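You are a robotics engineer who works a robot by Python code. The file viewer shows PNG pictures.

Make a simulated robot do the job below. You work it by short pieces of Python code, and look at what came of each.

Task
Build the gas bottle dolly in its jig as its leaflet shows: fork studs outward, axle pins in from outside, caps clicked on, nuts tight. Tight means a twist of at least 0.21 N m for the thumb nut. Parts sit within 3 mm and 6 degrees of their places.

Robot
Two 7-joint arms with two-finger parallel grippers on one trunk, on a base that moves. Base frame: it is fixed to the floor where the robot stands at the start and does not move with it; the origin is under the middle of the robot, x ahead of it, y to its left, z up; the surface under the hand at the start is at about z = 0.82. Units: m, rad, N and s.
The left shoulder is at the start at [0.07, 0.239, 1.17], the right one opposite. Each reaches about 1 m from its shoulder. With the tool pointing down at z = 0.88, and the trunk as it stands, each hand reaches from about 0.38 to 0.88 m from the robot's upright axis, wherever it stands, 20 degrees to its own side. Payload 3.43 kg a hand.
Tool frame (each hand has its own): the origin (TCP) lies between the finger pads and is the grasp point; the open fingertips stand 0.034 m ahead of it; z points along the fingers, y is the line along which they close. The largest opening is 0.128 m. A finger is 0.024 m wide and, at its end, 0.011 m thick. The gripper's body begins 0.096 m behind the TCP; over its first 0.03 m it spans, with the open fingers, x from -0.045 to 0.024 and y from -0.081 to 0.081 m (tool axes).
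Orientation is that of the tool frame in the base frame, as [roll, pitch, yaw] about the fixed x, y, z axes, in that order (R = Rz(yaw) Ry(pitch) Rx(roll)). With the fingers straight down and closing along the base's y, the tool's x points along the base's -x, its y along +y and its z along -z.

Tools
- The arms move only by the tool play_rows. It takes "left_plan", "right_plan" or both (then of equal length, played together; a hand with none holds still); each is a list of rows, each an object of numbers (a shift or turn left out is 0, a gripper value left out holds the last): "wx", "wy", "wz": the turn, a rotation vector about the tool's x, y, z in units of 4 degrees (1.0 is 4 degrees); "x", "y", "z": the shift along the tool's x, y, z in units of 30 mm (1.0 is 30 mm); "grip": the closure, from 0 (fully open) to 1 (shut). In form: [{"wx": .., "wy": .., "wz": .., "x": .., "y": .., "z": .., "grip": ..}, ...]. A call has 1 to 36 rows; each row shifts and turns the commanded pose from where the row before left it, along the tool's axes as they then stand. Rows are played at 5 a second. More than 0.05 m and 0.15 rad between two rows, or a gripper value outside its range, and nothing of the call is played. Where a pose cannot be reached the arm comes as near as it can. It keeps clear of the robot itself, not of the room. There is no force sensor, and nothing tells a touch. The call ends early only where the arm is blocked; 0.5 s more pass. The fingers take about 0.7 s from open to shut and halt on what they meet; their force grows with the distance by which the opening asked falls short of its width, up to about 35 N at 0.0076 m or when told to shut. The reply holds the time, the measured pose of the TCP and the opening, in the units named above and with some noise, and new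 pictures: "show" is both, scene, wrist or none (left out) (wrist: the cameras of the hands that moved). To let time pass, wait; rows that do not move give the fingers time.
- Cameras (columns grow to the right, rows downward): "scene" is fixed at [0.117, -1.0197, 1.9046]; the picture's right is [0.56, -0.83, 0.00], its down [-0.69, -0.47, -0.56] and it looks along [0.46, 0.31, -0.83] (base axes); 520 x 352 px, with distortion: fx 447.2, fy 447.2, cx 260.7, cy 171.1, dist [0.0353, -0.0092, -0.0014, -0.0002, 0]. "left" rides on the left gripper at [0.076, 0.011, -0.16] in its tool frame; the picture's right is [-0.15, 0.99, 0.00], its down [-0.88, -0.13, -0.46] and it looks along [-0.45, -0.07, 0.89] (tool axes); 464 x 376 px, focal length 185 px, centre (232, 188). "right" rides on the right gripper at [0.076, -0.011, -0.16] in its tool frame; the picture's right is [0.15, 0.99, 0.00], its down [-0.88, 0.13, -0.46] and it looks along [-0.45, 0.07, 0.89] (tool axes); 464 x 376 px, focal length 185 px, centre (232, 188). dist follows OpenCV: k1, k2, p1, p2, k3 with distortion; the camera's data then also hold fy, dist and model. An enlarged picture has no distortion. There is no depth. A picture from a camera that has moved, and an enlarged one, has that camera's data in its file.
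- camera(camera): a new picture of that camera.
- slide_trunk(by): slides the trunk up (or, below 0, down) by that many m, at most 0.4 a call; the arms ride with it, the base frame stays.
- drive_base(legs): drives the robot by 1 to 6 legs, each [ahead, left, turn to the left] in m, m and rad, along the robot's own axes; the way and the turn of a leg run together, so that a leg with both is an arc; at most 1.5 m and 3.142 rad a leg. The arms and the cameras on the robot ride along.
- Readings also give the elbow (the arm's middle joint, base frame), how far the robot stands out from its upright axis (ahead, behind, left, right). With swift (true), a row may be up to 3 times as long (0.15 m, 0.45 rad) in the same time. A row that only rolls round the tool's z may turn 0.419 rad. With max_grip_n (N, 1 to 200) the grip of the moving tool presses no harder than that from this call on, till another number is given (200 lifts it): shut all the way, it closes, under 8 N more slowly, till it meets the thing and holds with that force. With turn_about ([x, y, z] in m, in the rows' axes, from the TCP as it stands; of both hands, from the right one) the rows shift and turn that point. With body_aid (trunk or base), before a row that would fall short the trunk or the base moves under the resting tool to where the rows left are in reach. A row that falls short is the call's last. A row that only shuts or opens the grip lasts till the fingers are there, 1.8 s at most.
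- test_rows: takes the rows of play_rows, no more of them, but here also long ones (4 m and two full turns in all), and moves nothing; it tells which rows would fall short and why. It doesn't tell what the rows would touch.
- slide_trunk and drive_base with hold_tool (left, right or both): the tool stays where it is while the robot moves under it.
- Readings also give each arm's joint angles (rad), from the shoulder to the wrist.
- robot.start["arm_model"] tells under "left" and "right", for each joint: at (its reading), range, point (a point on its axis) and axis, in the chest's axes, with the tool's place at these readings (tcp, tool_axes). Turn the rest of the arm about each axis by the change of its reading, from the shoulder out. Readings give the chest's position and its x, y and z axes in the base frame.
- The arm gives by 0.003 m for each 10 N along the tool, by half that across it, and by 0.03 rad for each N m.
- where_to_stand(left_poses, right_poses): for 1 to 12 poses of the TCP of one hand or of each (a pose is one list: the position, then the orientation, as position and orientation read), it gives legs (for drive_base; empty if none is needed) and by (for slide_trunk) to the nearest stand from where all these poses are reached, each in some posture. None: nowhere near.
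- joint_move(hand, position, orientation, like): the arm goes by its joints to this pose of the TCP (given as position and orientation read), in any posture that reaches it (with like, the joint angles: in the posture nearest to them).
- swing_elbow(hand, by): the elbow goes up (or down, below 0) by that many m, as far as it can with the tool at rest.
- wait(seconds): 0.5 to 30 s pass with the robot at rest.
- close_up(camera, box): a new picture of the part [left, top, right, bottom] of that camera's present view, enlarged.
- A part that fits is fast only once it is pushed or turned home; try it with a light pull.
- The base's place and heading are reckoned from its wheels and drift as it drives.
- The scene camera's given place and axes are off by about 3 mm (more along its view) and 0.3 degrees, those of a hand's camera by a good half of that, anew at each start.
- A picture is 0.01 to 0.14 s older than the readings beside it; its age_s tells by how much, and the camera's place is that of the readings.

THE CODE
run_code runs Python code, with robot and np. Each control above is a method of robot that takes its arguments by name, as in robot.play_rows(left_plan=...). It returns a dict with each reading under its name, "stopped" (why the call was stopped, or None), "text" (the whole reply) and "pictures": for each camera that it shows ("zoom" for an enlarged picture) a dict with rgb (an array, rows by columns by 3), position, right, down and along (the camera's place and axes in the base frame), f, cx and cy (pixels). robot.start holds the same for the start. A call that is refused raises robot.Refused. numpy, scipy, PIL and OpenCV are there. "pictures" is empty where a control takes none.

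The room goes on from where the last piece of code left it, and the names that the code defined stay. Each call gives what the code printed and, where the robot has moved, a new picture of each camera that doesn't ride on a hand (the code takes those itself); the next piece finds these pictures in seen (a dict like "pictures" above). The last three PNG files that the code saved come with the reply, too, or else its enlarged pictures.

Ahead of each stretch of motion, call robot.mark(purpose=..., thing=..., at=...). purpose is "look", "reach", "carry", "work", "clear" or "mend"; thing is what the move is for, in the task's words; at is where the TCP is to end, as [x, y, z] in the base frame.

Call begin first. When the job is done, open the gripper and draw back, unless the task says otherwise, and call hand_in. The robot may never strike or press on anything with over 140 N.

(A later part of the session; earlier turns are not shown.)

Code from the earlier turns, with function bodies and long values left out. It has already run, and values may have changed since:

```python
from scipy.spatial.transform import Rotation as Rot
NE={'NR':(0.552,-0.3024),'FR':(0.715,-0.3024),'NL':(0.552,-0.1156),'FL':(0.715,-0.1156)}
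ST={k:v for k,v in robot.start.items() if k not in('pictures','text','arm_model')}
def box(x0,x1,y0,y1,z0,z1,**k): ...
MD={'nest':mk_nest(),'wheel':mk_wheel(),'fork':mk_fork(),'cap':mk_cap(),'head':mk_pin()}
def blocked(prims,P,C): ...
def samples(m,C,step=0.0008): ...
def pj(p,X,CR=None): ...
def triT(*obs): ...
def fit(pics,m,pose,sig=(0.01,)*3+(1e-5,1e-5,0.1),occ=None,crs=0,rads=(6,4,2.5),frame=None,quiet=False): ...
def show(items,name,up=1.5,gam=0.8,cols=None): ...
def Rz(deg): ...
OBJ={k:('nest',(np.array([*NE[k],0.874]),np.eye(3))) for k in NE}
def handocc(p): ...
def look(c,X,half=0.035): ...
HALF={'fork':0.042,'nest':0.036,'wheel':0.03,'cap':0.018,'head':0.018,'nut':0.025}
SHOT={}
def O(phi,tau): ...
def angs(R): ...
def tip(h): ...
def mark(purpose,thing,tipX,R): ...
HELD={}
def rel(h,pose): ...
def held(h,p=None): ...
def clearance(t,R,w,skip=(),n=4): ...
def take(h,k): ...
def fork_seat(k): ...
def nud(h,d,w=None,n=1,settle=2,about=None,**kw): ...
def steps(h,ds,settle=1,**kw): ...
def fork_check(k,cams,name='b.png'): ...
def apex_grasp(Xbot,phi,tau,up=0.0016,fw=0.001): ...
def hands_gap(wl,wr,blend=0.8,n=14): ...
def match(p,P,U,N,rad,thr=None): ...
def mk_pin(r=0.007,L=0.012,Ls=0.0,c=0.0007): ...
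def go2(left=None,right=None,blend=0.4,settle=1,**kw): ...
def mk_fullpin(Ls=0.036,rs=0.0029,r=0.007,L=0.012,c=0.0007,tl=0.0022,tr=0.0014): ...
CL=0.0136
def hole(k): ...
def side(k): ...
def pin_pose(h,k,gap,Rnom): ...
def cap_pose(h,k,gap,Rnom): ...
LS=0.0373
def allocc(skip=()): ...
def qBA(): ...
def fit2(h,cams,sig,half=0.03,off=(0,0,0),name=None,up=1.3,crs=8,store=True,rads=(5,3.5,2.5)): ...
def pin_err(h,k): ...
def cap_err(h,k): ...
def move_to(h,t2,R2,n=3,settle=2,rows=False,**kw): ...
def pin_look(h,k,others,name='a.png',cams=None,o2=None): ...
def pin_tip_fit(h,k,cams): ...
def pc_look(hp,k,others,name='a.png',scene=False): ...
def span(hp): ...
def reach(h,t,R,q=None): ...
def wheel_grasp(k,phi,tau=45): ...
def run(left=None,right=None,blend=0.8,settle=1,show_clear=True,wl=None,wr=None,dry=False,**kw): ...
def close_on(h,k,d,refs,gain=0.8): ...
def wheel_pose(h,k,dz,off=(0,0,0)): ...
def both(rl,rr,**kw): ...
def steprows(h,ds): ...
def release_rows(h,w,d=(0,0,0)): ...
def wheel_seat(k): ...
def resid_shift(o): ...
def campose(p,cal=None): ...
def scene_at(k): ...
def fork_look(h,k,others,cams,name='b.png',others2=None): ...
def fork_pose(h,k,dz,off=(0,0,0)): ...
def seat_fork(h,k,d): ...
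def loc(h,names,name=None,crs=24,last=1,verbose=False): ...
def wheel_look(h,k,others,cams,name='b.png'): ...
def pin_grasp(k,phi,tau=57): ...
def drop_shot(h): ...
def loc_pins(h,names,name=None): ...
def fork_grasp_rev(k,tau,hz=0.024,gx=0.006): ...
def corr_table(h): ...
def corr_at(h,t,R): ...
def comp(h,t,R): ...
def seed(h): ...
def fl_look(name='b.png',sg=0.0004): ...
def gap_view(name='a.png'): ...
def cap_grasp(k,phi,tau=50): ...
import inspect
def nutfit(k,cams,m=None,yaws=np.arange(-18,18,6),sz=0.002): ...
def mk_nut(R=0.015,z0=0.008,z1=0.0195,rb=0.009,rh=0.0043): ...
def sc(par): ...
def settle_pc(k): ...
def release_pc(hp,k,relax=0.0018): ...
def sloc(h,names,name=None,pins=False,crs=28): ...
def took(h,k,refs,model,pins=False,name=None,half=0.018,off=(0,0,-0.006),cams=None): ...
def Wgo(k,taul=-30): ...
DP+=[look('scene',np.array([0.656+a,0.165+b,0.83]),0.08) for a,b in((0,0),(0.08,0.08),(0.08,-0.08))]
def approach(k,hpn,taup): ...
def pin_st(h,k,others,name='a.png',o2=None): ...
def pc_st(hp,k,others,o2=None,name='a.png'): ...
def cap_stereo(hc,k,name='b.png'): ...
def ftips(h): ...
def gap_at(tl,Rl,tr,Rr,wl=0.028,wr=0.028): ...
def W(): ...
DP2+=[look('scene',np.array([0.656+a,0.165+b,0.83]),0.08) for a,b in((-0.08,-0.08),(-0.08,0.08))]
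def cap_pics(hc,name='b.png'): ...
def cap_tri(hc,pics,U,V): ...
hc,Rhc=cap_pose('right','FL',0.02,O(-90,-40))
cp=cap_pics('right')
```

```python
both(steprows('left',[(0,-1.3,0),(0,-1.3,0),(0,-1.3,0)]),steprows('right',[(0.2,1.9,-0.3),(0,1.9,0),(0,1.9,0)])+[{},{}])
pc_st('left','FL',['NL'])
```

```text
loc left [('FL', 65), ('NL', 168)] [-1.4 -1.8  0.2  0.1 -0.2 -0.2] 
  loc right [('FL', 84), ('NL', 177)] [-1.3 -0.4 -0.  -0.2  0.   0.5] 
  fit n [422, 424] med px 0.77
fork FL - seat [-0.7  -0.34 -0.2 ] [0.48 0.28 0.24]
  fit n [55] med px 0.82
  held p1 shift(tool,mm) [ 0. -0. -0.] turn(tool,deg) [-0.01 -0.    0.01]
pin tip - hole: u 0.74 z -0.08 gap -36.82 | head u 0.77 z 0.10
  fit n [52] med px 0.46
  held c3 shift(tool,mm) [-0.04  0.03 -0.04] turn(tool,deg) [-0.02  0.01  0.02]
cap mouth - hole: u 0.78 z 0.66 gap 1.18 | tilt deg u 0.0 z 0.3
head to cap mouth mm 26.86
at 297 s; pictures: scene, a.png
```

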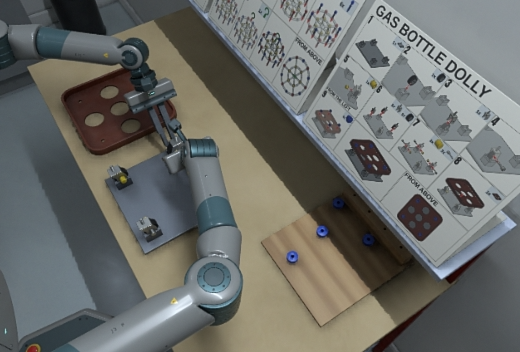

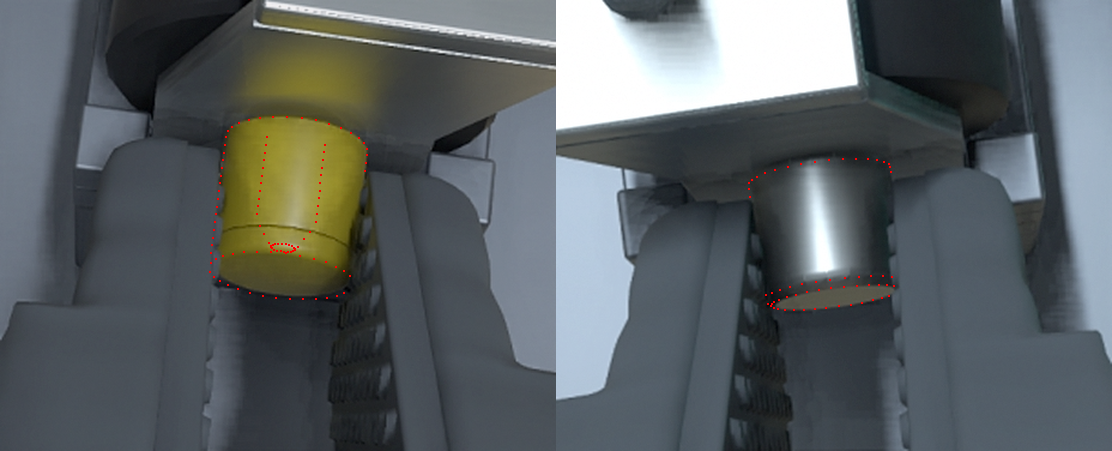

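```python
both(steprows('left',[(0,1.9,0),(0,1.8,0),(0,1.8,0)]),steprows('right',[(0,-2.2,0),(0,-2.2,0),(0,-2.1,0)])+[{},{}])
pc_st('left','FL',['NL'])
```

```text
loc left [('FL', 63), ('NL', 172)] [-0.9 -1.6 -0.8  0.  -0.9 -0.2] 
  loc right [('FL', 83), ('NL', 178)] [-0.2 -0.6 -0.8 -0.1 -0.2 -0.2] 
  fit n [379, 399] med px 0.57
fork FL - seat [-0.46 -0.74  0.66] [ 0.34  0.57 -0.04]
  fit n [58] med px 1.00
  held p1 shift(tool,mm) [0.01 0.   0.  ] turn(tool,deg) [-0.01 -0.01  0.02]
pin tip - hole: u -0.73 z -0.82 gap -36.66 | head u -0.56 z -1.17
  fit n [52] med px 0.52
  held c3 shift(tool,mm) [ 0.   -0.02 -0.02] turn(tool,deg) [-0.    0.02  0.  ]
cap mouth - hole: u -0.24 z 0.34 gap 0.68 | tilt deg u 0.0 z -0.3
head to cap mouth mm 26.56
at 298 s; pictures: scene, a.png
```

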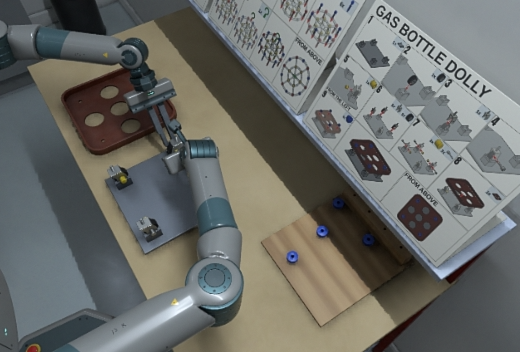

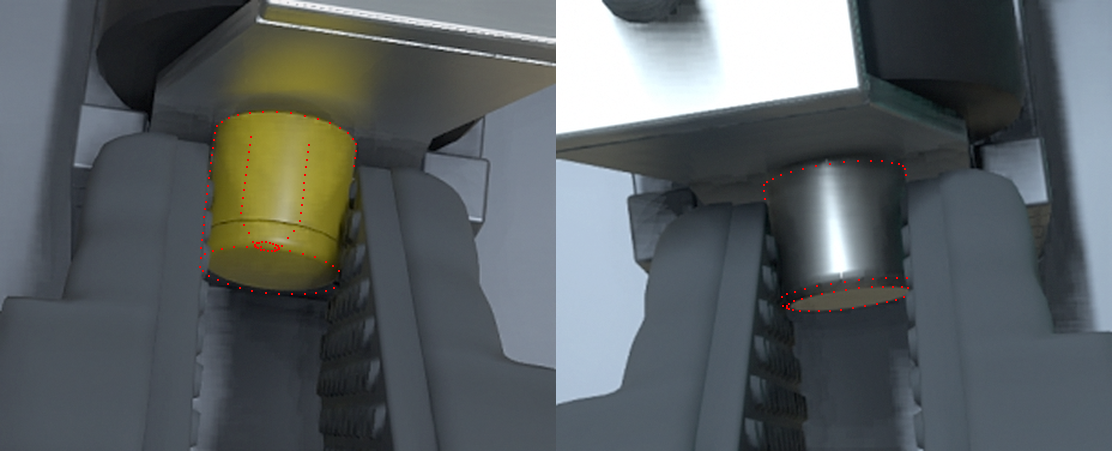

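```python
_samples=samples if 'holes' not in inspect.getsource(samples) else _samples
def samples(m,C,step=0.0008):
    if 'holes' not in m:return _samples(m,C,step)
    P=[];D=[];t=m['t']
    for cx,cy,r in m['holes']:
        n=int(min(90,2*np.pi*r/0.0008));a=(np.arange(n)+0.5)*2*np.pi/n;ring_=np.c_[cx+r*np.cos(a),cy+r*np.sin(a)];d=np.c_[-np.sin(a),np.cos(a),np.zeros(n)]
        P.append(np.c_[ring_,np.full(n,t)]);D.append(d)
        Q=np.c_[ring_,np.zeros(n)];X=Q+(C-Q)*t/C[2];k=np.hypot(X[:,0]-cx,X[:,1]-cy)<r-0.0003
        P.append(Q[k]);D.append(d[k])
    for a,b,nn in m['ln']:
        L=np.linalg.norm(b-a);n=max(1,int(L/0.004))
        if nn@(C-a)>0:P.append(a+(np.arange(n)[:,None]+0.5)/n*(b-a));D.append(np.tile((b-a)/L,(n,1)))
    P=np.vstack(P);D=np.vstack(D);k=~blocked(m['pr'][:4],P+(C-P)*0.002,C);return P[k],D[k]
def mk_deck(t=0.006,rb=0.029,db=0.0835,rs=0.0055,ds=0.0934,A=0.143,w=0.006,H=0.028,rim=False):
    holes=[(0,0,rb)]+[(a*db,b*db,rb) for a,b in((1,0),(-1,0),(0,1),(0,-1))]+[(a*ds,b*ds,rs) for a in(1,-1) for b in(1,-1)]
    pr=[box(A-w,A,-A+0.02,A-0.02,0,H),box(-A,-A+w,-A+0.02,A-0.02,0,H),box(-A+0.02,A-0.02,A-w,A,0,H),box(-A+0.02,A-0.02,-A,-A+w,0,H)]
    ln=[]
    if rim:
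        for q in range(4):
            R=Rz(90*q);e=A-0.035
            ln+=[(R@[A,-e,0],R@[A,e,0],R@[1.,0,0]),(R@[A,-e,H-0.0007],R@[A,e,H-0.0007],R@[-1.,0,0.3])]
    return dict(pr=pr,ln=ln,holes=holes,t=t)
m=mk_deck();ps=(np.array([0.656,0.165,0.824]),np.eye(3))
pics=DP[4:10]+DP2[:6]
ps,ob=fit(pics,m,ps,sig=(0.01,0.01,0.003,1e-4,1e-4,0.03),crs=24,occ=(),frame=np.eye(3))
print(ps[0],np.degrees(Rot.from_matrix(ps[1]).as_rotvec()))
show([(p,[(m,ps)]) for p in pics],'a.png',up=0.85,gam=0.6,cols=4)
```

```text
fit n [110, 92, 106, 124, 40, 45, 102, 95, 101, 129, 105, 39] med px 1.02
[0.6548 0.1613 0.8245] [ 0.0005 -0.0001  0.1341]
at 298 s; pictures: a.png
```

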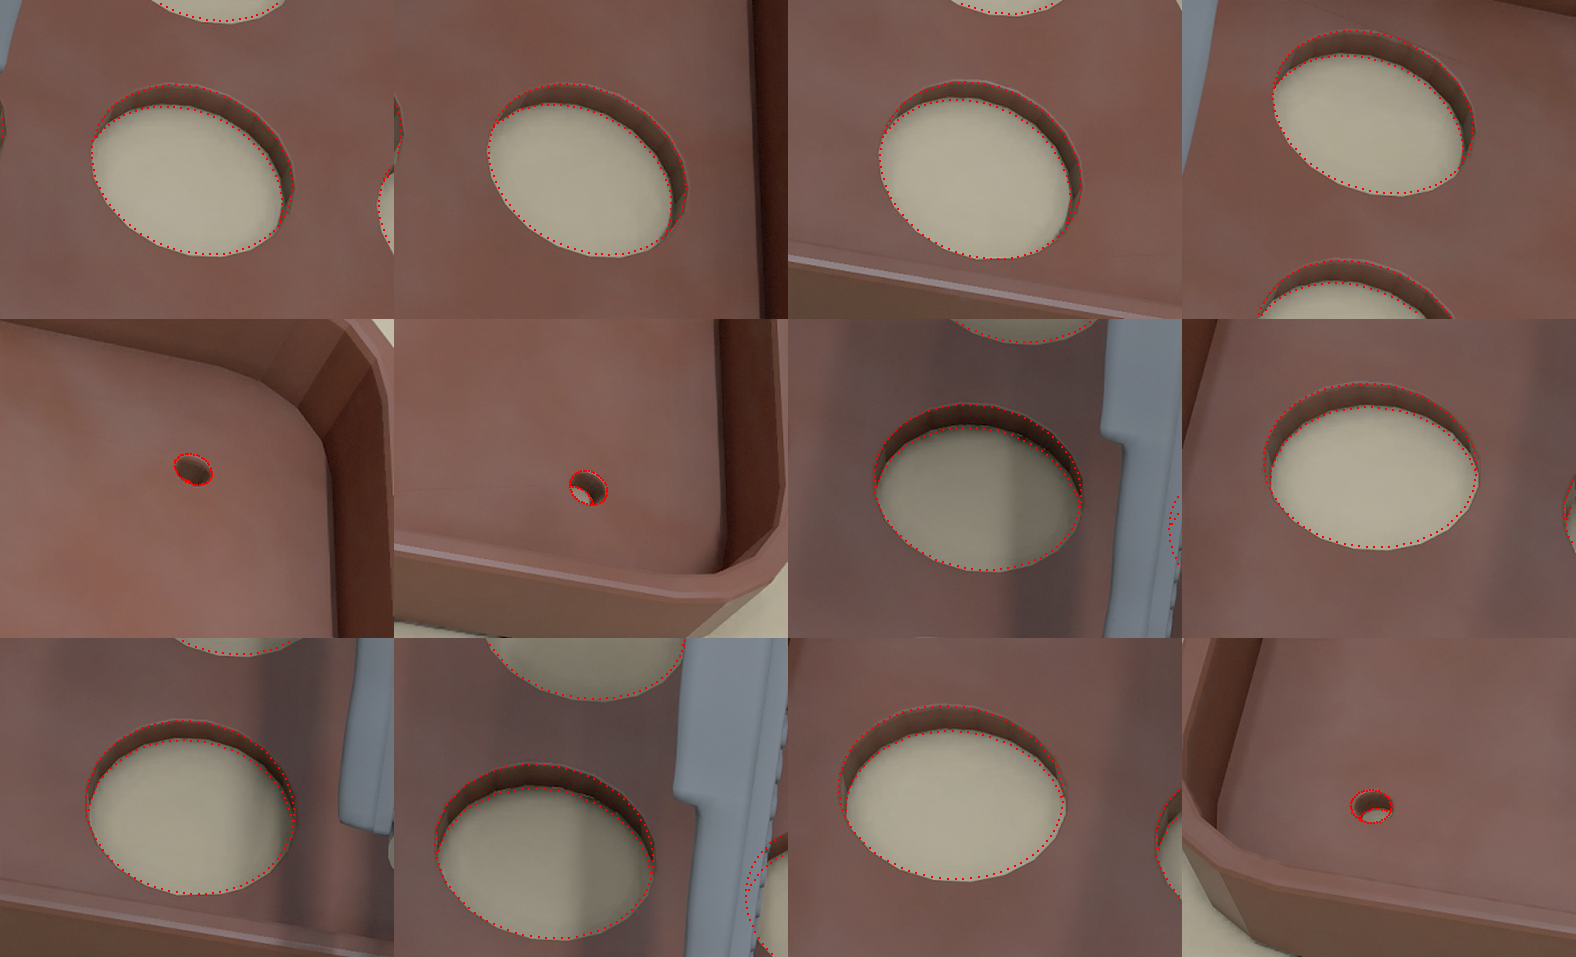

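```python
pics=DP[4:10]+DP2[:6];rimp=[DP[0],DP[2],DP[3],DP2[6],DP[6],DP[9],DP2[5],DP2[2]]
par=dict(t=0.006,rb=0.029,db=0.0835,rs=0.0055,ds=0.0934)
def scd(par,pics,ps,**kw):
    m=mk_deck(**par,**kw);p2,ob=fit(pics,m,ps,sig=(0.003,0.003,0.002,1e-4,1e-4,0.01),occ=(),frame=np.eye(3),quiet=True,rads=(4,2.5))
    r=np.concatenate([((pj(p,P@p2[1].T+p2[0])-Q)*N).sum(1) for p,P,Q,N in ob]);return np.exp(-(r/1.0)**2).mean(),p2
s0,ps=scd(par,pics,ps)
for it,d0 in enumerate((0.0003,0.00015)):
    for k in par:
        for d in(d0,-d0):
            while True:
                q=dict(par);q[k]+=d;s,p2=scd(q,pics,ps)
                if s>s0:par,s0,ps=q,s,p2
                else:break
print({k:round(v,5) for k,v in par.items()},s0,ps[0],np.degrees(Rot.from_matrix(ps[1]).as_rotvec()))
m=mk_deck(**par,rim=True);show([(p,[(m,ps)]) for p in rimp[:4]+[DP[10],DP2[7]]],'a.png',up=1.1,gam=0.6,cols=3)
```

```text
{'t': 0.00645, 'rb': 0.0293, 'db': 0.08335, 'rs': 0.00505, 'ds': 0.0931} 0.62821800636947 [0.655  0.1613 0.8239] [0.0111 0.0016 0.0902]
at 298 s; pictures: a.png
```

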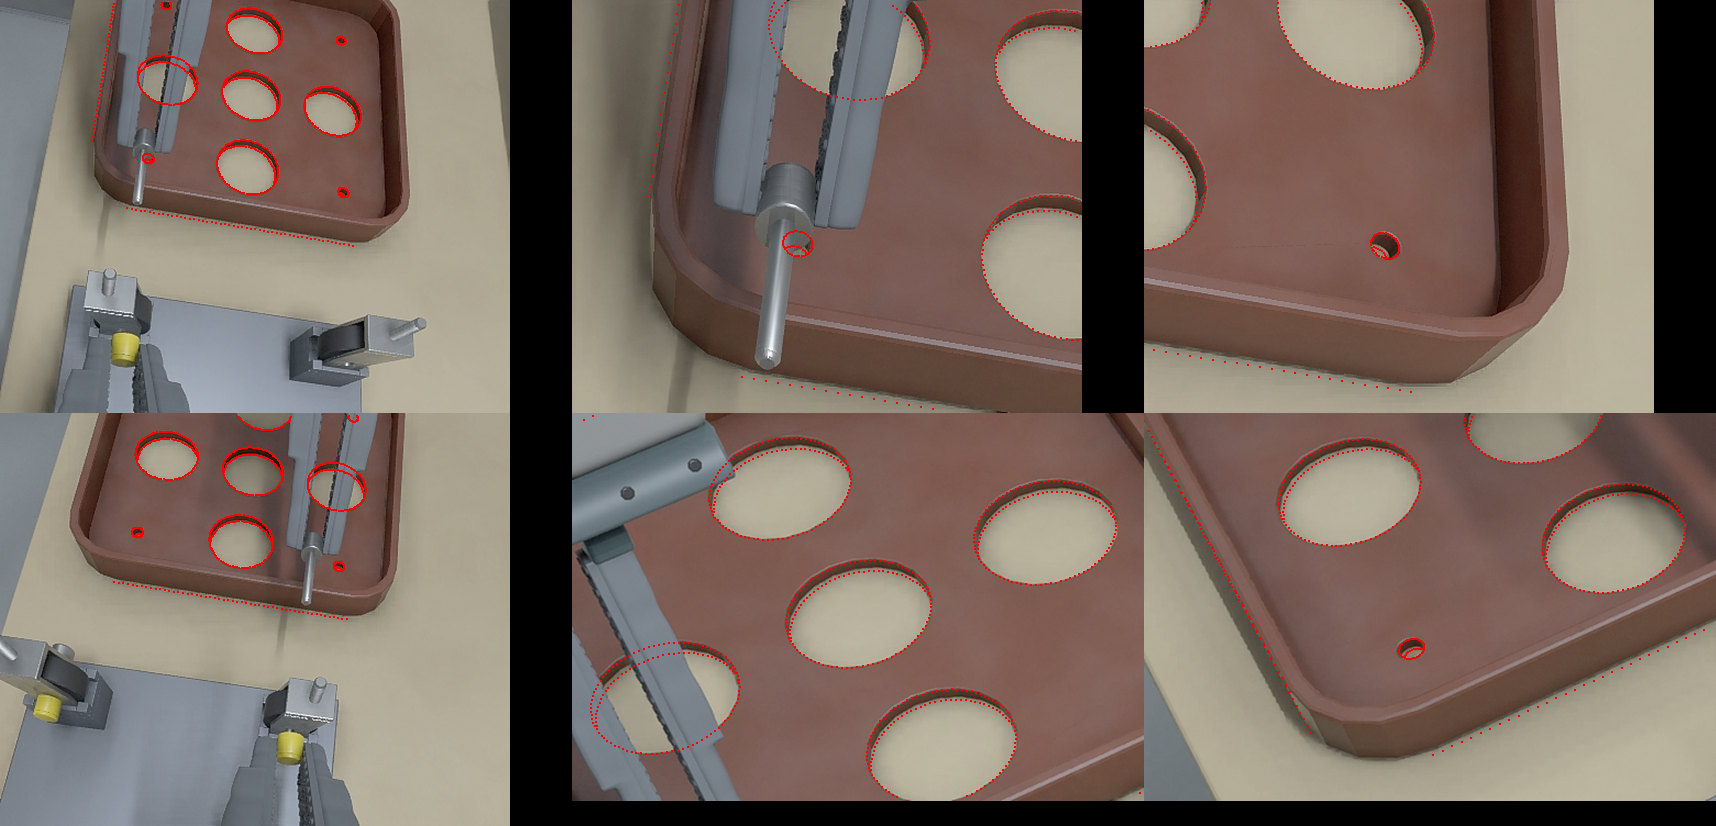

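```python
par['ds']=0.0933;DK=dict(par);MD['deck']=mk_deck(**par,A=0.140,H=0.028,rim=True)
MD['deck']['pr']=MD['deck']['pr']+[box(-0.135,0.135,-0.135,0.135,0,0.0064)]
OBJ['deck']=('deck',(ps[0],Rz(0.09)))
for k in('n1','n2','n3','n4'):print(k,np.round(OBJ[k][1][0],4),np.round(np.degrees(Rot.from_matrix(OBJ[k][1][1]).as_rotvec()),1))
HELD_=dict(HELD);HELD.clear();settle_pc('FL')
Xd=OBJ['deck'][1][0];Rd=O(90.09,0);gd=Xd+[0,0,0.001]
def studs():return {k:OBJ['F'+k][1][0]+OBJ['F'+k][1][1]@[0.012,0,0.0413] for k in NE}
print({k:np.round(v,4) for k,v in studs().items()})
Xj=np.mean(list(studs().values()),0);print('jig centre',Xj)
print(reach('left',gd,Rd),reach('left',Xj+[0,0,0.05],Rd),reach('left',Xj,Rd))
for k in('NR','FR'):
    for phi in(90,80,60,0,-90,-180,-240,-250):
        if phi==90:q=np.array([1.5,0.6,-1.6,1.9,-1.5,1.3,-2.9])
        e,q=reach('right',studs()[k]+[0,0,0.016],O(phi,0),q=q);print(k,phi,e,q)
e,q=reach('right',OBJ['n1'][1][0]+[0,0,0.006],O(80,0),q=[1.5,0.6,-1.6,1.9,-1.5,1.3,-2.9]);print('n1',e,q,clearance(OBJ['n1'][1][0]+[0,0,0.006],O(80,0),0.05,skip=('n1',)))
```

```text
n1 [ 0.8212 -0.5483  0.8292] [-0.   0.   8.3]
n2 [ 0.9272 -0.532   0.8292] [-0.  -0.  11.2]
n3 [ 1.0125 -0.6153  0.8292] [ -0.   -0.  -11.1]
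n4 [ 1.0152 -0.4886  0.8292] [-0.  -0.  -1.9]
{'NR': array([ 0.5425, -0.2957,  0.9051]), 'FR': array([ 0.7298, -0.2949,  0.905 ]), 'NL': array([ 0.542 , -0.1088,  0.9048]), 'FL': array([ 0.7297, -0.1091,  0.9052])}
jig centre [ 0.636  -0.2021  0.905 ]
(np.float64(0.0), array([ 1.36,  1.41, -1.52,  1.73, -1.63,  1.42, -1.15])) (np.float64(0.0), array([ 1.81,  0.82, -1.71,  2.1 , -1.42,  1.52, -0.2 ])) (np.float64(0.0), array([ 1.7 ,  0.82, -1.71,  2.11, -1.52,  1.49, -0.19]))
NR 90 0.1 [ 1.72  0.02 -1.65  1.9  -1.46  1.45 -2.93]
NR 80 0.1 [ 1.73  0.01 -1.67  1.9  -1.45  1.43 -2.76]
NR 60 0.0 [ 1.76  0.01 -1.69  1.9  -1.43  1.39 -2.42]
NR 0 0.0 [ 1.8   0.   -1.73  1.9  -1.4   1.34 -1.38]
NR -90 0.0 [ 1.83  0.   -1.76  1.9  -1.39  1.31  0.19]
NR -180 0.0 [ 1.84 -0.   -1.78  1.9  -1.37  1.29  1.76]
NR -240 0.1 [ 1.95 -0.03 -1.88  1.9  -1.29  1.16  2.77]
NR -250 0.1 [ 2.15 -0.12 -2.08  1.9  -1.09  0.91  2.83]
FR 90 155.4 [ 1.63 -0.05 -1.59  1.26 -1.51  1.56 -2.97]
FR 80 103.4 [ 1.64 -0.05 -1.61  1.26 -1.5   1.55 -2.97]
FR 60 0.1 [ 1.67 -0.06 -1.66  1.26 -1.45  1.51 -2.97]
FR 0 0.0 [ 1.71 -0.06 -1.72  1.26 -1.39  1.46 -1.93]
FR -90 0.0 [ 1.73 -0.06 -1.76  1.26 -1.36  1.43 -0.37]
FR -180 0.0 [ 1.74 -0.07 -1.77  1.26 -1.35  1.42  1.2 ]
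FR -240 0.0 [ 1.75 -0.07 -1.79  1.26 -1.32  1.41  2.24]
FR -250 0.0 [ 1.76 -0.07 -1.8   1.26 -1.32  1.4   2.42]
n1 236.8 [ 1.53  0.32 -1.68  1.19 -1.56  1.44 -2.97] [(41.2, 'n2', 3), (46.2, 'shelf', 8), (116.7, 'n3', 4), (116.7, 'n4', 4)]
at 298 s; pictures: none, as the robot has not moved
```

```python
def nut_grasp(k,phi0,tau=0,dz=0.0065):
    X,R=OBJ[k][1];yaw=np.degrees(np.arctan2(R[1,0],R[0,0]));phi=yaw+18-90;phi+=36*np.round((phi0-phi)/36);Rg=O(phi,tau)
    if tau==0:return X+[0,0,dz],Rg
    return X+[0,0,0.0135]+Rg[:,2]*dz,Rg
gn,Rn=nut_grasp('n1',0);print(gn,angs(Rn),reach('right',gn,Rn,q=[1.5,0.3,-1.6,1.2,-1.5,1.4,-2.4]),clearance(gn,Rn,0.046,skip=('n1',)))
def W():
    tl,Rl=tip('left');tr,Rr=tip('right')
    wl=[(tl+[0,0.012,0.012],Rl,None,0.2),(tl+[0,0.04,0.055],Rl,None,0.45),(np.array([0.685,0.07,0.955]),O(90,-14),0.11,0.5),(comp('left',gd+[0,0,0.045],Rd),Rd,0.128,0.35)]
    wr=[(tr+[0,-0.007,0.014],Rr,None,0.3),(tr+[0,-0.025,0.08],Rr,None,0.8),(np.array([0.73,-0.27,1.01]),O(-72,-22),None),(np.array([0.78,-0.49,0.98]),O(-15,0),0.046),(comp('right',gn+[0,0,0.05],Rn),Rn,0.046,0.5)]
    return wl,wr
wl,wr=W();run(wl,wr,dry=True,wr=0.04)
```

```text
[ 0.8212 -0.5483  0.8357] [8.31 0.   0.  ] (np.float64(0.1), array([ 1.54,  0.32, -1.7 ,  1.19, -1.54,  1.43, -2.51])) [(46.8, 'shelf', 8), (79.9, 'n2', 1), (121.2, 'n3', 5), (136.0, 'n4', 5)]
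left: -5:PFL0/999 -5:PFL2/999 1:PFL0/999 19:FFL0/999 42:FFL0/999 62:deck2/999 69:deck2/999 78:deck2/999 73:deck2/999 61:deck2/999 49:deck2/999 54:deck2/999 49:deck3/999 47:deck1/999
right: 3:FL0/999 4:FFL0/999 8:FFL0/999 43:FFL0/999 83:FFR1/999 56:FFR0/999 67:shelf4/999 62:shelf4/999 63:shelf4/999 69:shelf4/999 75:shelf5/999 73:shelf8/999 74:shelf8/999 56:n10/999 39:n10/999
gap [28, 32, 60, 115, 193, 239, 290, 348, 399, 440, 472, 503, 532, 538]
test 23 rows: every row is in reach
at 298 s; pictures: scene
```

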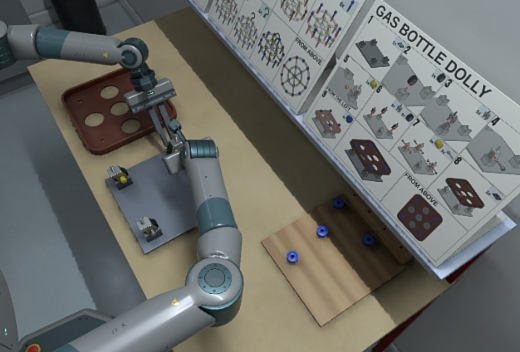

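```python
release_pc('left','FL')
wl,wr=W();mark('reach','deck',gd,Rd)
run(wl,wr,show_clear=False)
HALF['deck']=0.1
def deck_pics(c,pose,offs,half=0.04):return [look(c,pose[0]+pose[1]@[a,b,0.005],half) for a,b in offs]
seed('left');X,R=OBJ['deck'][1]
pics=deck_pics('left',(X,R),[(0,-0.0835),(0.0835,0),(-0.0835,0),(0,0),(0.093,-0.093),(-0.093,-0.093)])
m=MD['deck'];p2,ob=fit(pics,m,(X,R),sig=(0.005,0.005,0.003,1e-3,1e-3,0.01),crs=24,occ=lambda p:handocc(p),frame=np.eye(3));print(p2[0],np.degrees(Rot.from_matrix(p2[1]).as_rotvec()))
show([(p,[(m,p2)],handocc(p)) for p in pics],'a.png',up=1.0,gam=0.6,cols=3)
sloc('right',['n1','n2','n4'],name='b.png')
```

```text
gap [28, 31, 60, 114, 190, 239, 289, 348, 399, 440, 472, 503, 532, 538]
test 23 rows: every row is in reach
left tip [0.6529 0.1639 0.868 ] [89.79 -0.37  0.07] open 0.1271 q [ 1.51  1.44 -1.58  1.75 -1.59  1.49 -1.17] elb [0.33 0.27 1.17]
right tip [ 0.8205 -0.5506  0.8853] [8.26 0.12 0.26] open 0.0453 q [ 1.6   0.34 -1.66  1.23 -1.52  1.5  -2.49] elb [ 0.56 -0.77  1.18]
  fit n [161, 90, 92, 134, 41, 48] med px 0.74
[0.6551 0.1658 0.8222] [0.0048 0.0193 0.0011]
  loc right [('n1', 215), ('n2', 147)] [-0.3  1.2 -0.5  0.3  0.1  0.1]
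at 303 s; pictures: scene, a.png, b.png
```

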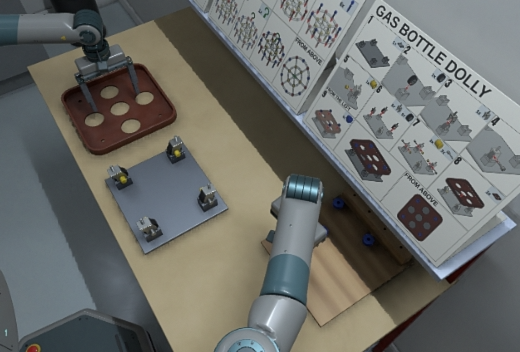

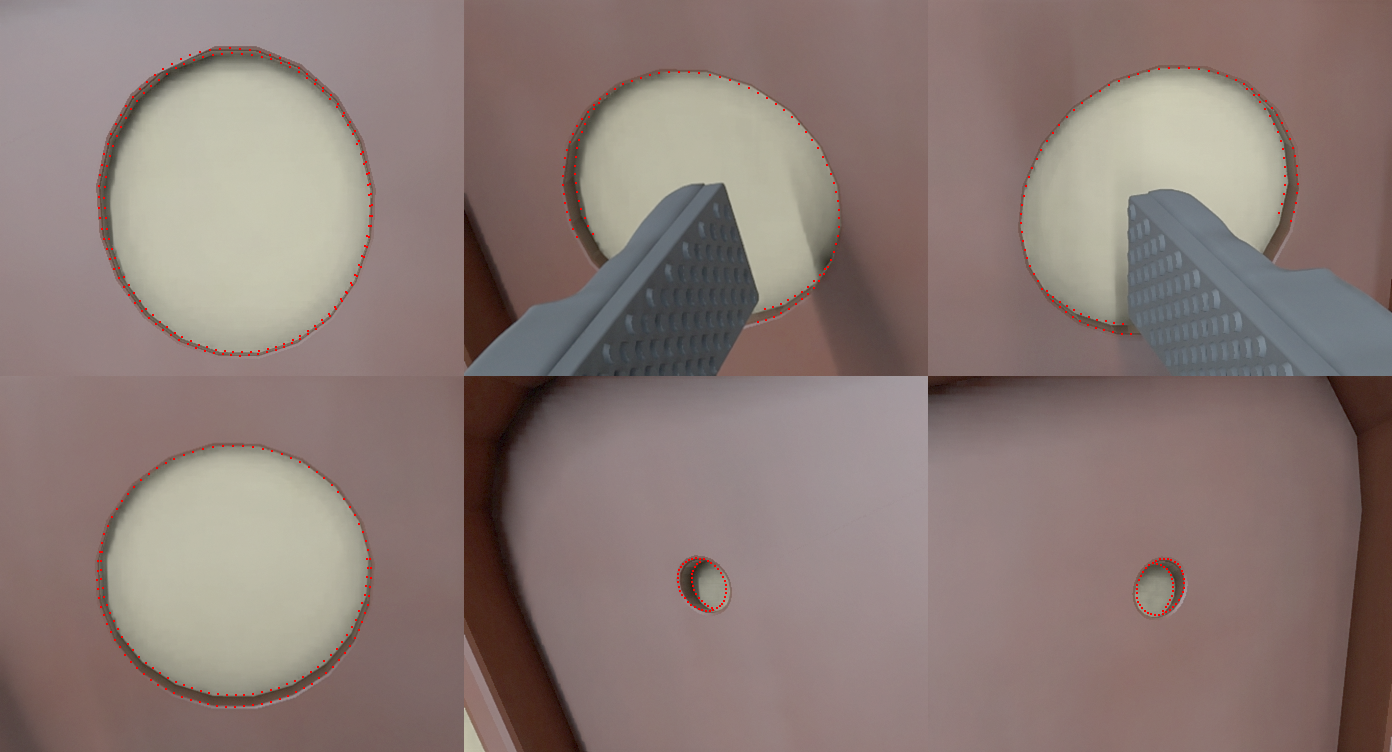

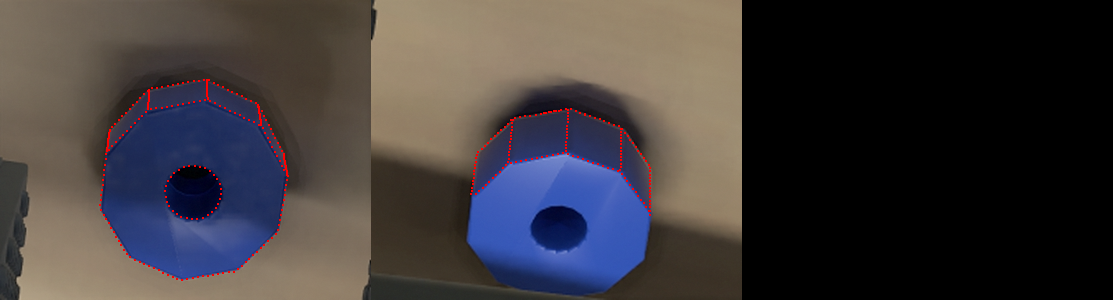

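```python
m=MD['deck'];best=[]
for dz in(-0.002,0,0.002,0.004):
    p3,ob=fit(pics,m,(p2[0]*[1,1,0]+[0,0,0.824+dz],p2[1]),sig=(0.003,0.003,0.001,1e-3,1e-3,0.01),occ=lambda p:handocc(p),frame=np.eye(3),rads=(4,2.5,2),quiet=True)
    r=np.concatenate([((pj(p,P@p3[1].T+p3[0])-Q)*N).sum(1) for p,P,Q,N in ob]);s=np.exp(-(r/1.0)**2).sum();print(dz,np.round(p3[0],4),round(s),len(r));best.append((s,p3))
p3=max(best,key=lambda a:a[0])[1]
show([(p,[(m,p3)],handocc(p)) for p in pics],'a.png',up=1.0,gam=0.6,cols=3)
q=look('left',p3[0]+[0.093,-0.093,0.005],0.012);q2=look('left',p3[0]+[0.06,0,0.005],0.02);show([(q,[(m,p3)]),(q2,[(m,p3)])],'b.png',up=1.4,gam=0.6)
```

```text
-0.002 [0.6551 0.1658 0.8222] 323 553
0 [0.6551 0.1657 0.8224] 316 540
0.002 [0.6552 0.1654 0.8241] 249 427
0.004 [0.6551 0.1657 0.8283] 190 363
at 303 s; pictures: a.png, b.png
```

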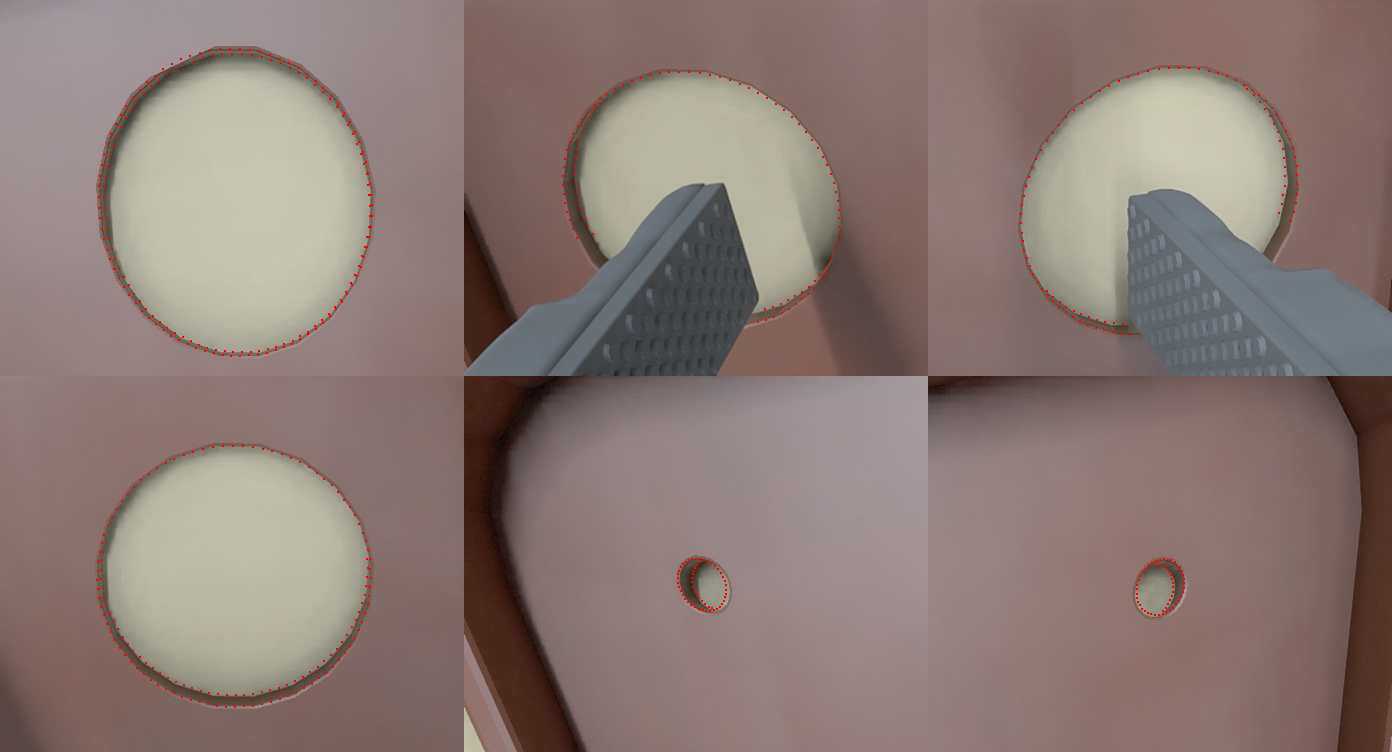

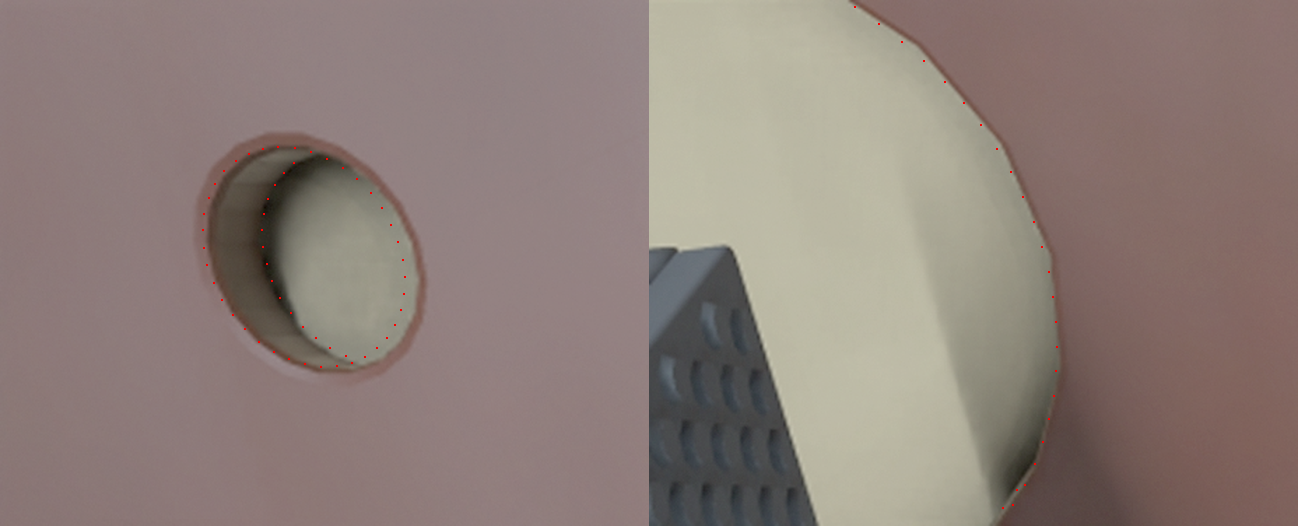

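```python
dS=OBJ['deck'][1][0]-(p3[0]-[0,0,0.0005]);SHOT[('left',ST['clock'])][:3]+=dS;print('left corrected by',np.round(dS*1e3,1))
tl,Rl=tip('left');print(tl,angs(Rl))
gd=OBJ['deck'][1][0]+[0,0,0.0015];gn,Rn=nut_grasp('n1',0,dz=0.0055)
go2([(gd+[0,0,0.014],Rd,0.128,0.4),(gd,Rd,0.128,0.2)],[(gn+[0,0,0.018],Rn,0.044,0.4),(gn,Rn,0.044,0.25)],settle=2)
def deck_loc(h,pose,name='a.png',offs=[(0,-0.0835),(0.0835,0),(-0.0835,0),(0,0),(0.093,-0.093),(-0.093,-0.093)],sig=(0.005,0.005,0.003,2e-3,2e-3,0.01)):
    m=MD['deck'];pics=deck_pics(h,pose,offs)
    p2,ob=fit(pics,m,pose,sig=sig,crs=24,occ=lambda p:handocc(p),frame=np.eye(3))
    if name:show([(p,[(m,p2)],handocc(p)) for p in pics],name,up=1.0,gam=0.6,cols=3)
    return p2
sh=SHOT[list(SHOT)[-1]] if False else None
seed('left');SHOT[('left',ST['clock'])][:3]+=dS
p2=deck_loc('left',OBJ['deck'][1]);tl,Rl=tip('left');print('tip - deck',np.round((tl-p2[0])*1e3,1),angs(Rl),np.degrees(Rot.from_matrix(p2[1]).as_rotvec()))
sloc('right',['n1','n2'],name='b.png');gn,Rn=nut_grasp('n1',0,dz=0.0055);tr,Rr=tip('right');print('right to go',np.round((gn-tr)*1e3,1),angs(Rr),angs(Rn))
```

```text
left corrected by [-0.1 -4.5  2.2]
[0.653  0.1567 0.8703] [89.79 -0.37  0.07]
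left tip [0.6553 0.1678 0.8246] [90.32  0.39  0.24] open 0.1271 q [ 1.43  1.42 -1.61  1.73 -1.62  1.4  -1.16] elb [0.34 0.27 1.16]
right tip [ 0.8216 -0.5494  0.8324] [ 8.31  0.37 -0.32] open 0.0445 q [ 1.53  0.33 -1.69  1.21 -1.57  1.43 -2.49] elb [ 0.56 -0.76  1.15]
  fit n [169, 91, 88, 134, 43, 47] med px 0.71
tip - deck [ 0.1 -0.5  2.7] [90.32  0.39  0.24] [0.0233 0.0475 0.0387]
  loc right [('n1', 221)] [ 0.1  2.4  0.5  0.5 -0.1  0.1] 
right to go [-0.7 -0.2  1.3] [ 8.31  0.39 -0.31] [8.44 0.   0.  ]
at 305 s; pictures: scene, a.png, b.png
```

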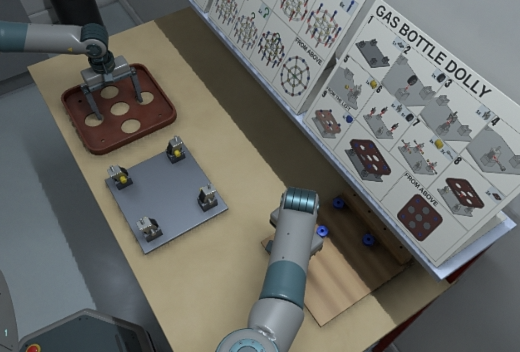

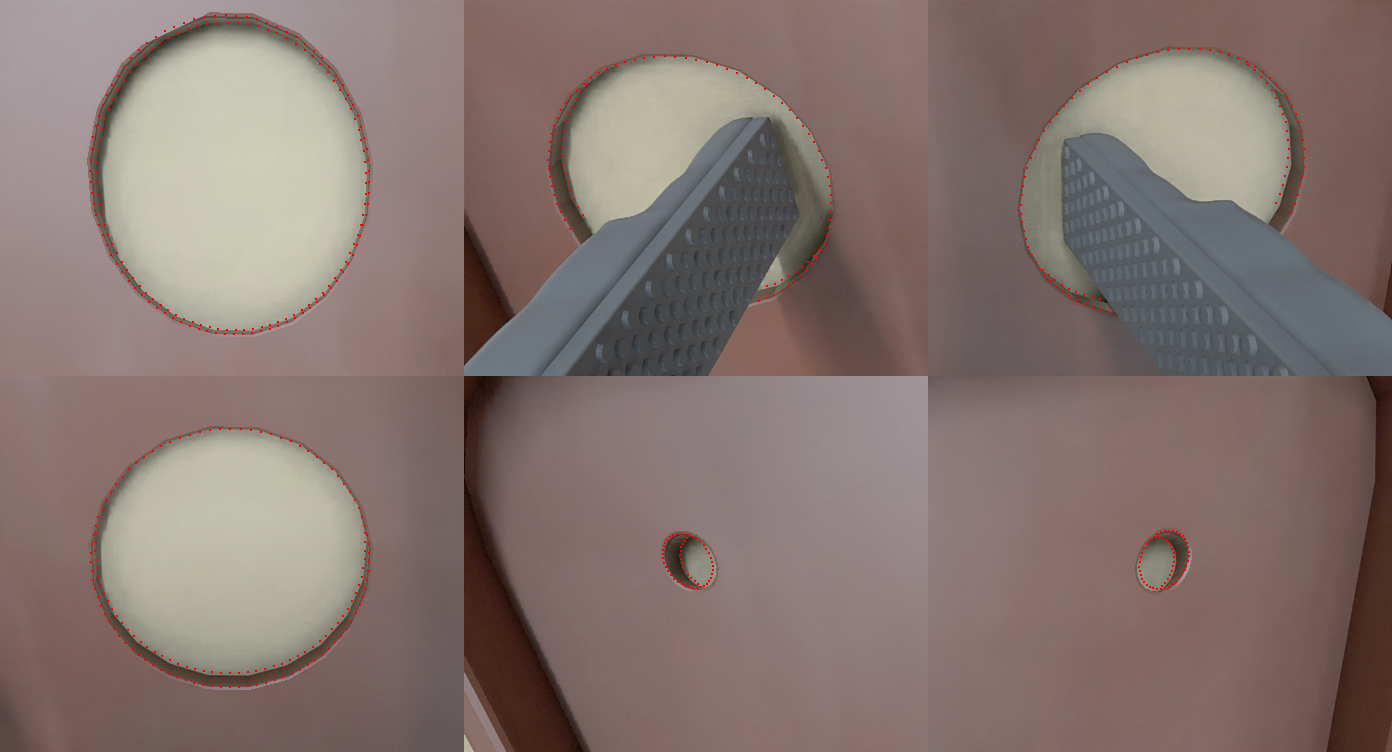

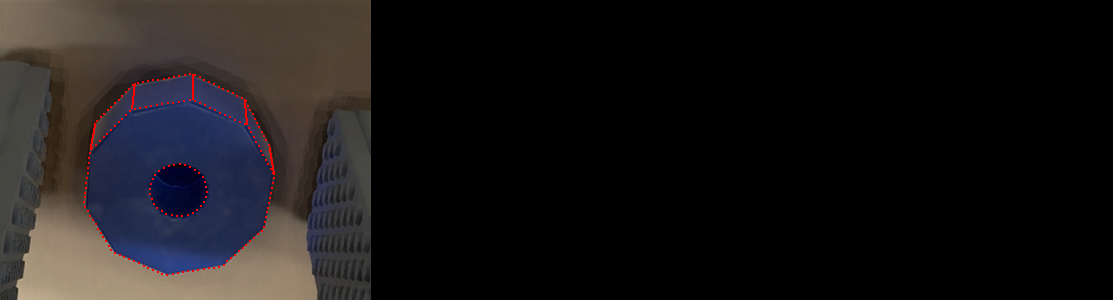

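```python
tl,Rl=tip('left');tr,Rr=tip('right')
both(move_to('left',tl+[0,0.0003,-0.0023],O(90.04,0),n=1,settle=1,rows=True)+[dict(grip=1.0),{}],move_to('right',tr+[-0.0005,-0.0002,0.0005],Rn,n=1,settle=1,rows=True)+[dict(grip=1.0),{}])
print(ST['left_opening'],ST['right_opening'])
seed('left');SHOT[('left',ST['clock'])][:3]+=dS
p2=deck_loc('left',OBJ['deck'][1]);tl,Rl=tip('left');print('tip - deck',np.round((tl-p2[0])*1e3,1),angs(Rl),np.degrees(Rot.from_matrix(p2[1]).as_rotvec()))
q=[look('left',tl+Rl@[0,s*0.057,0],0.02) for s in(1,-1)];show([(p,) for p in q],'b.png',up=1.3,gam=0.6)
```

```text
0.1179 0.0288
  fit n [168, 79, 84, 133, 44, 48] med px 0.74
tip - deck [-0.   0.7  0. ] [90.28 -0.07 -0.17] [ 0.0168  0.0292 -0.0839]
at 307 s; pictures: scene, a.png, b.png
```

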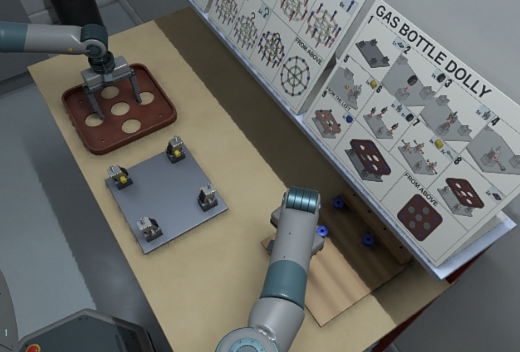

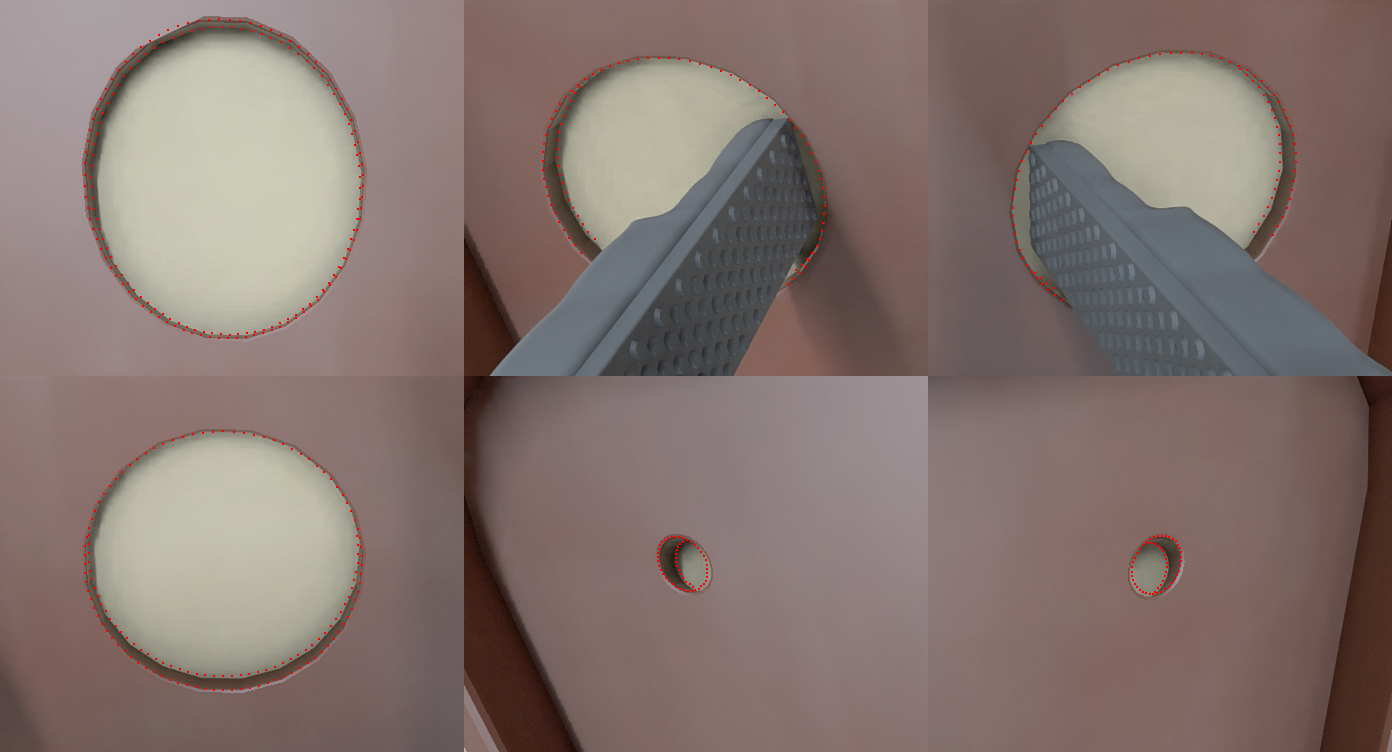

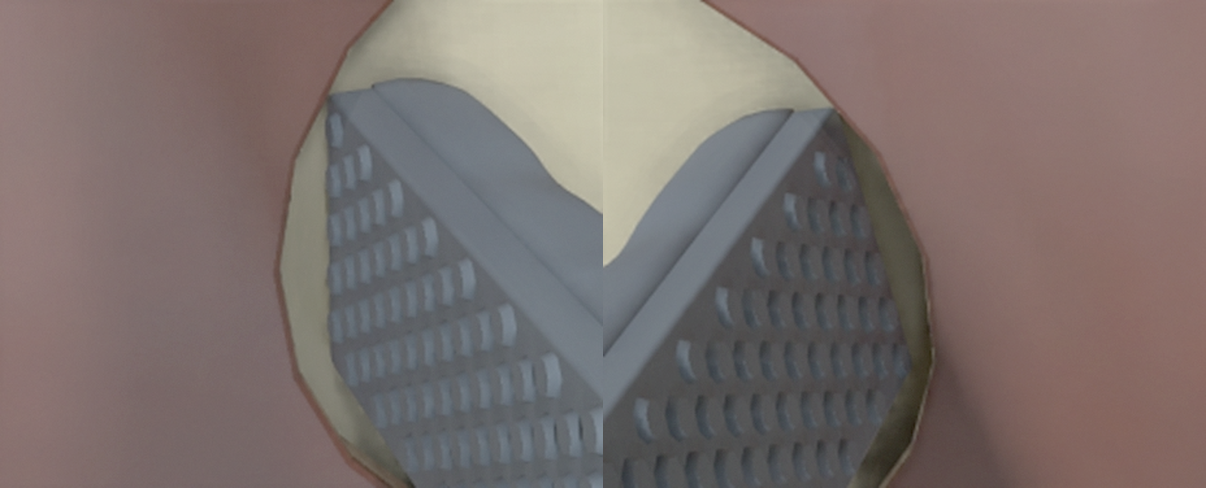

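```python
OBJ['deck']=('deck',p2);take('left','deck')
took('right','n1',['n2'],'nut',name=None,half=0.024,off=(0,0,0.012))
tl,Rl=tip('left');tr,Rr=tip('right')
mark('carry','deck',Xj,Rd)
go2([(tl+[0,0,0.008],Rl,None,0.12),(tl+[0,0,0.04],Rl,None,0.3)],[(tr+[0,0,0.008],Rr,None,0.12),(tr+[-0.004,0,0.04],Rr,None,0.3)],blend=0.4,settle=1)
def deck_held(name='a.png',store=True):
    ps0=held('left');p2=deck_loc('left',ps0,name=name,sig=(0.002,0.002,0.002,0.02,0.02,0.01))
    print('  deck in hand: shift',np.round((p2[0]-ps0[0])*1e3,2),'turn',np.round(np.degrees(Rot.from_matrix(p2[1]@ps0[1].T).as_rotvec()),2),'opening',ST['left_opening'])
    if store:HELD['left']=('deck',MD['deck'],rel('left',p2))
    return p2
p2=deck_held()
fit2('right',['right'],(0.001,0.0004,0.001,0.02,0.02,0.05),half=0.024,off=(0,0,0.012),name='b.png',crs=12);print(np.round(HELD['right'][2][0]*1e3,2))
```

```text
loc right [] [0.1 2.4 0.4 0.  0.  0. ] 
right opening 0.0288 rel [-0.4 -0.5  5.8]
  fit n [242] med px 0.47
  held n1 shift(tool,mm) [0.05 0.36 0.08] turn(tool,deg) [ 0.15  0.49 -0.99]
[-0.4  0.4  5.9]
left tip [0.6556 0.168  0.8609] [90.31 -0.17 -0.07] open 0.1278 q [ 1.5   1.44 -1.6   1.74 -1.6   1.47 -1.17] elb [0.33 0.27 1.17]
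right tip [ 0.8169 -0.5489  0.8758] [ 8.75 -0.07  0.52] open 0.0447 q [ 1.59  0.34 -1.68  1.24 -1.52  1.47 -2.5 ] elb [ 0.56 -0.77  1.18]
  fit n [39, 13, 40, 24, 0, 0] med px 1.14
  deck in hand: shift [-4.77 -3.82 -1.24] turn [ 0.53 -0.56  0.19] opening 0.1278
  fit n [80] med px 0.76
  held n1 shift(tool,mm) [1.41 0.2  0.22] turn(tool,deg) [ 0.71 -0.51  1.36]
[1.04 0.55 6.1 ]
at 308 s; pictures: scene, a.png, b.png
```

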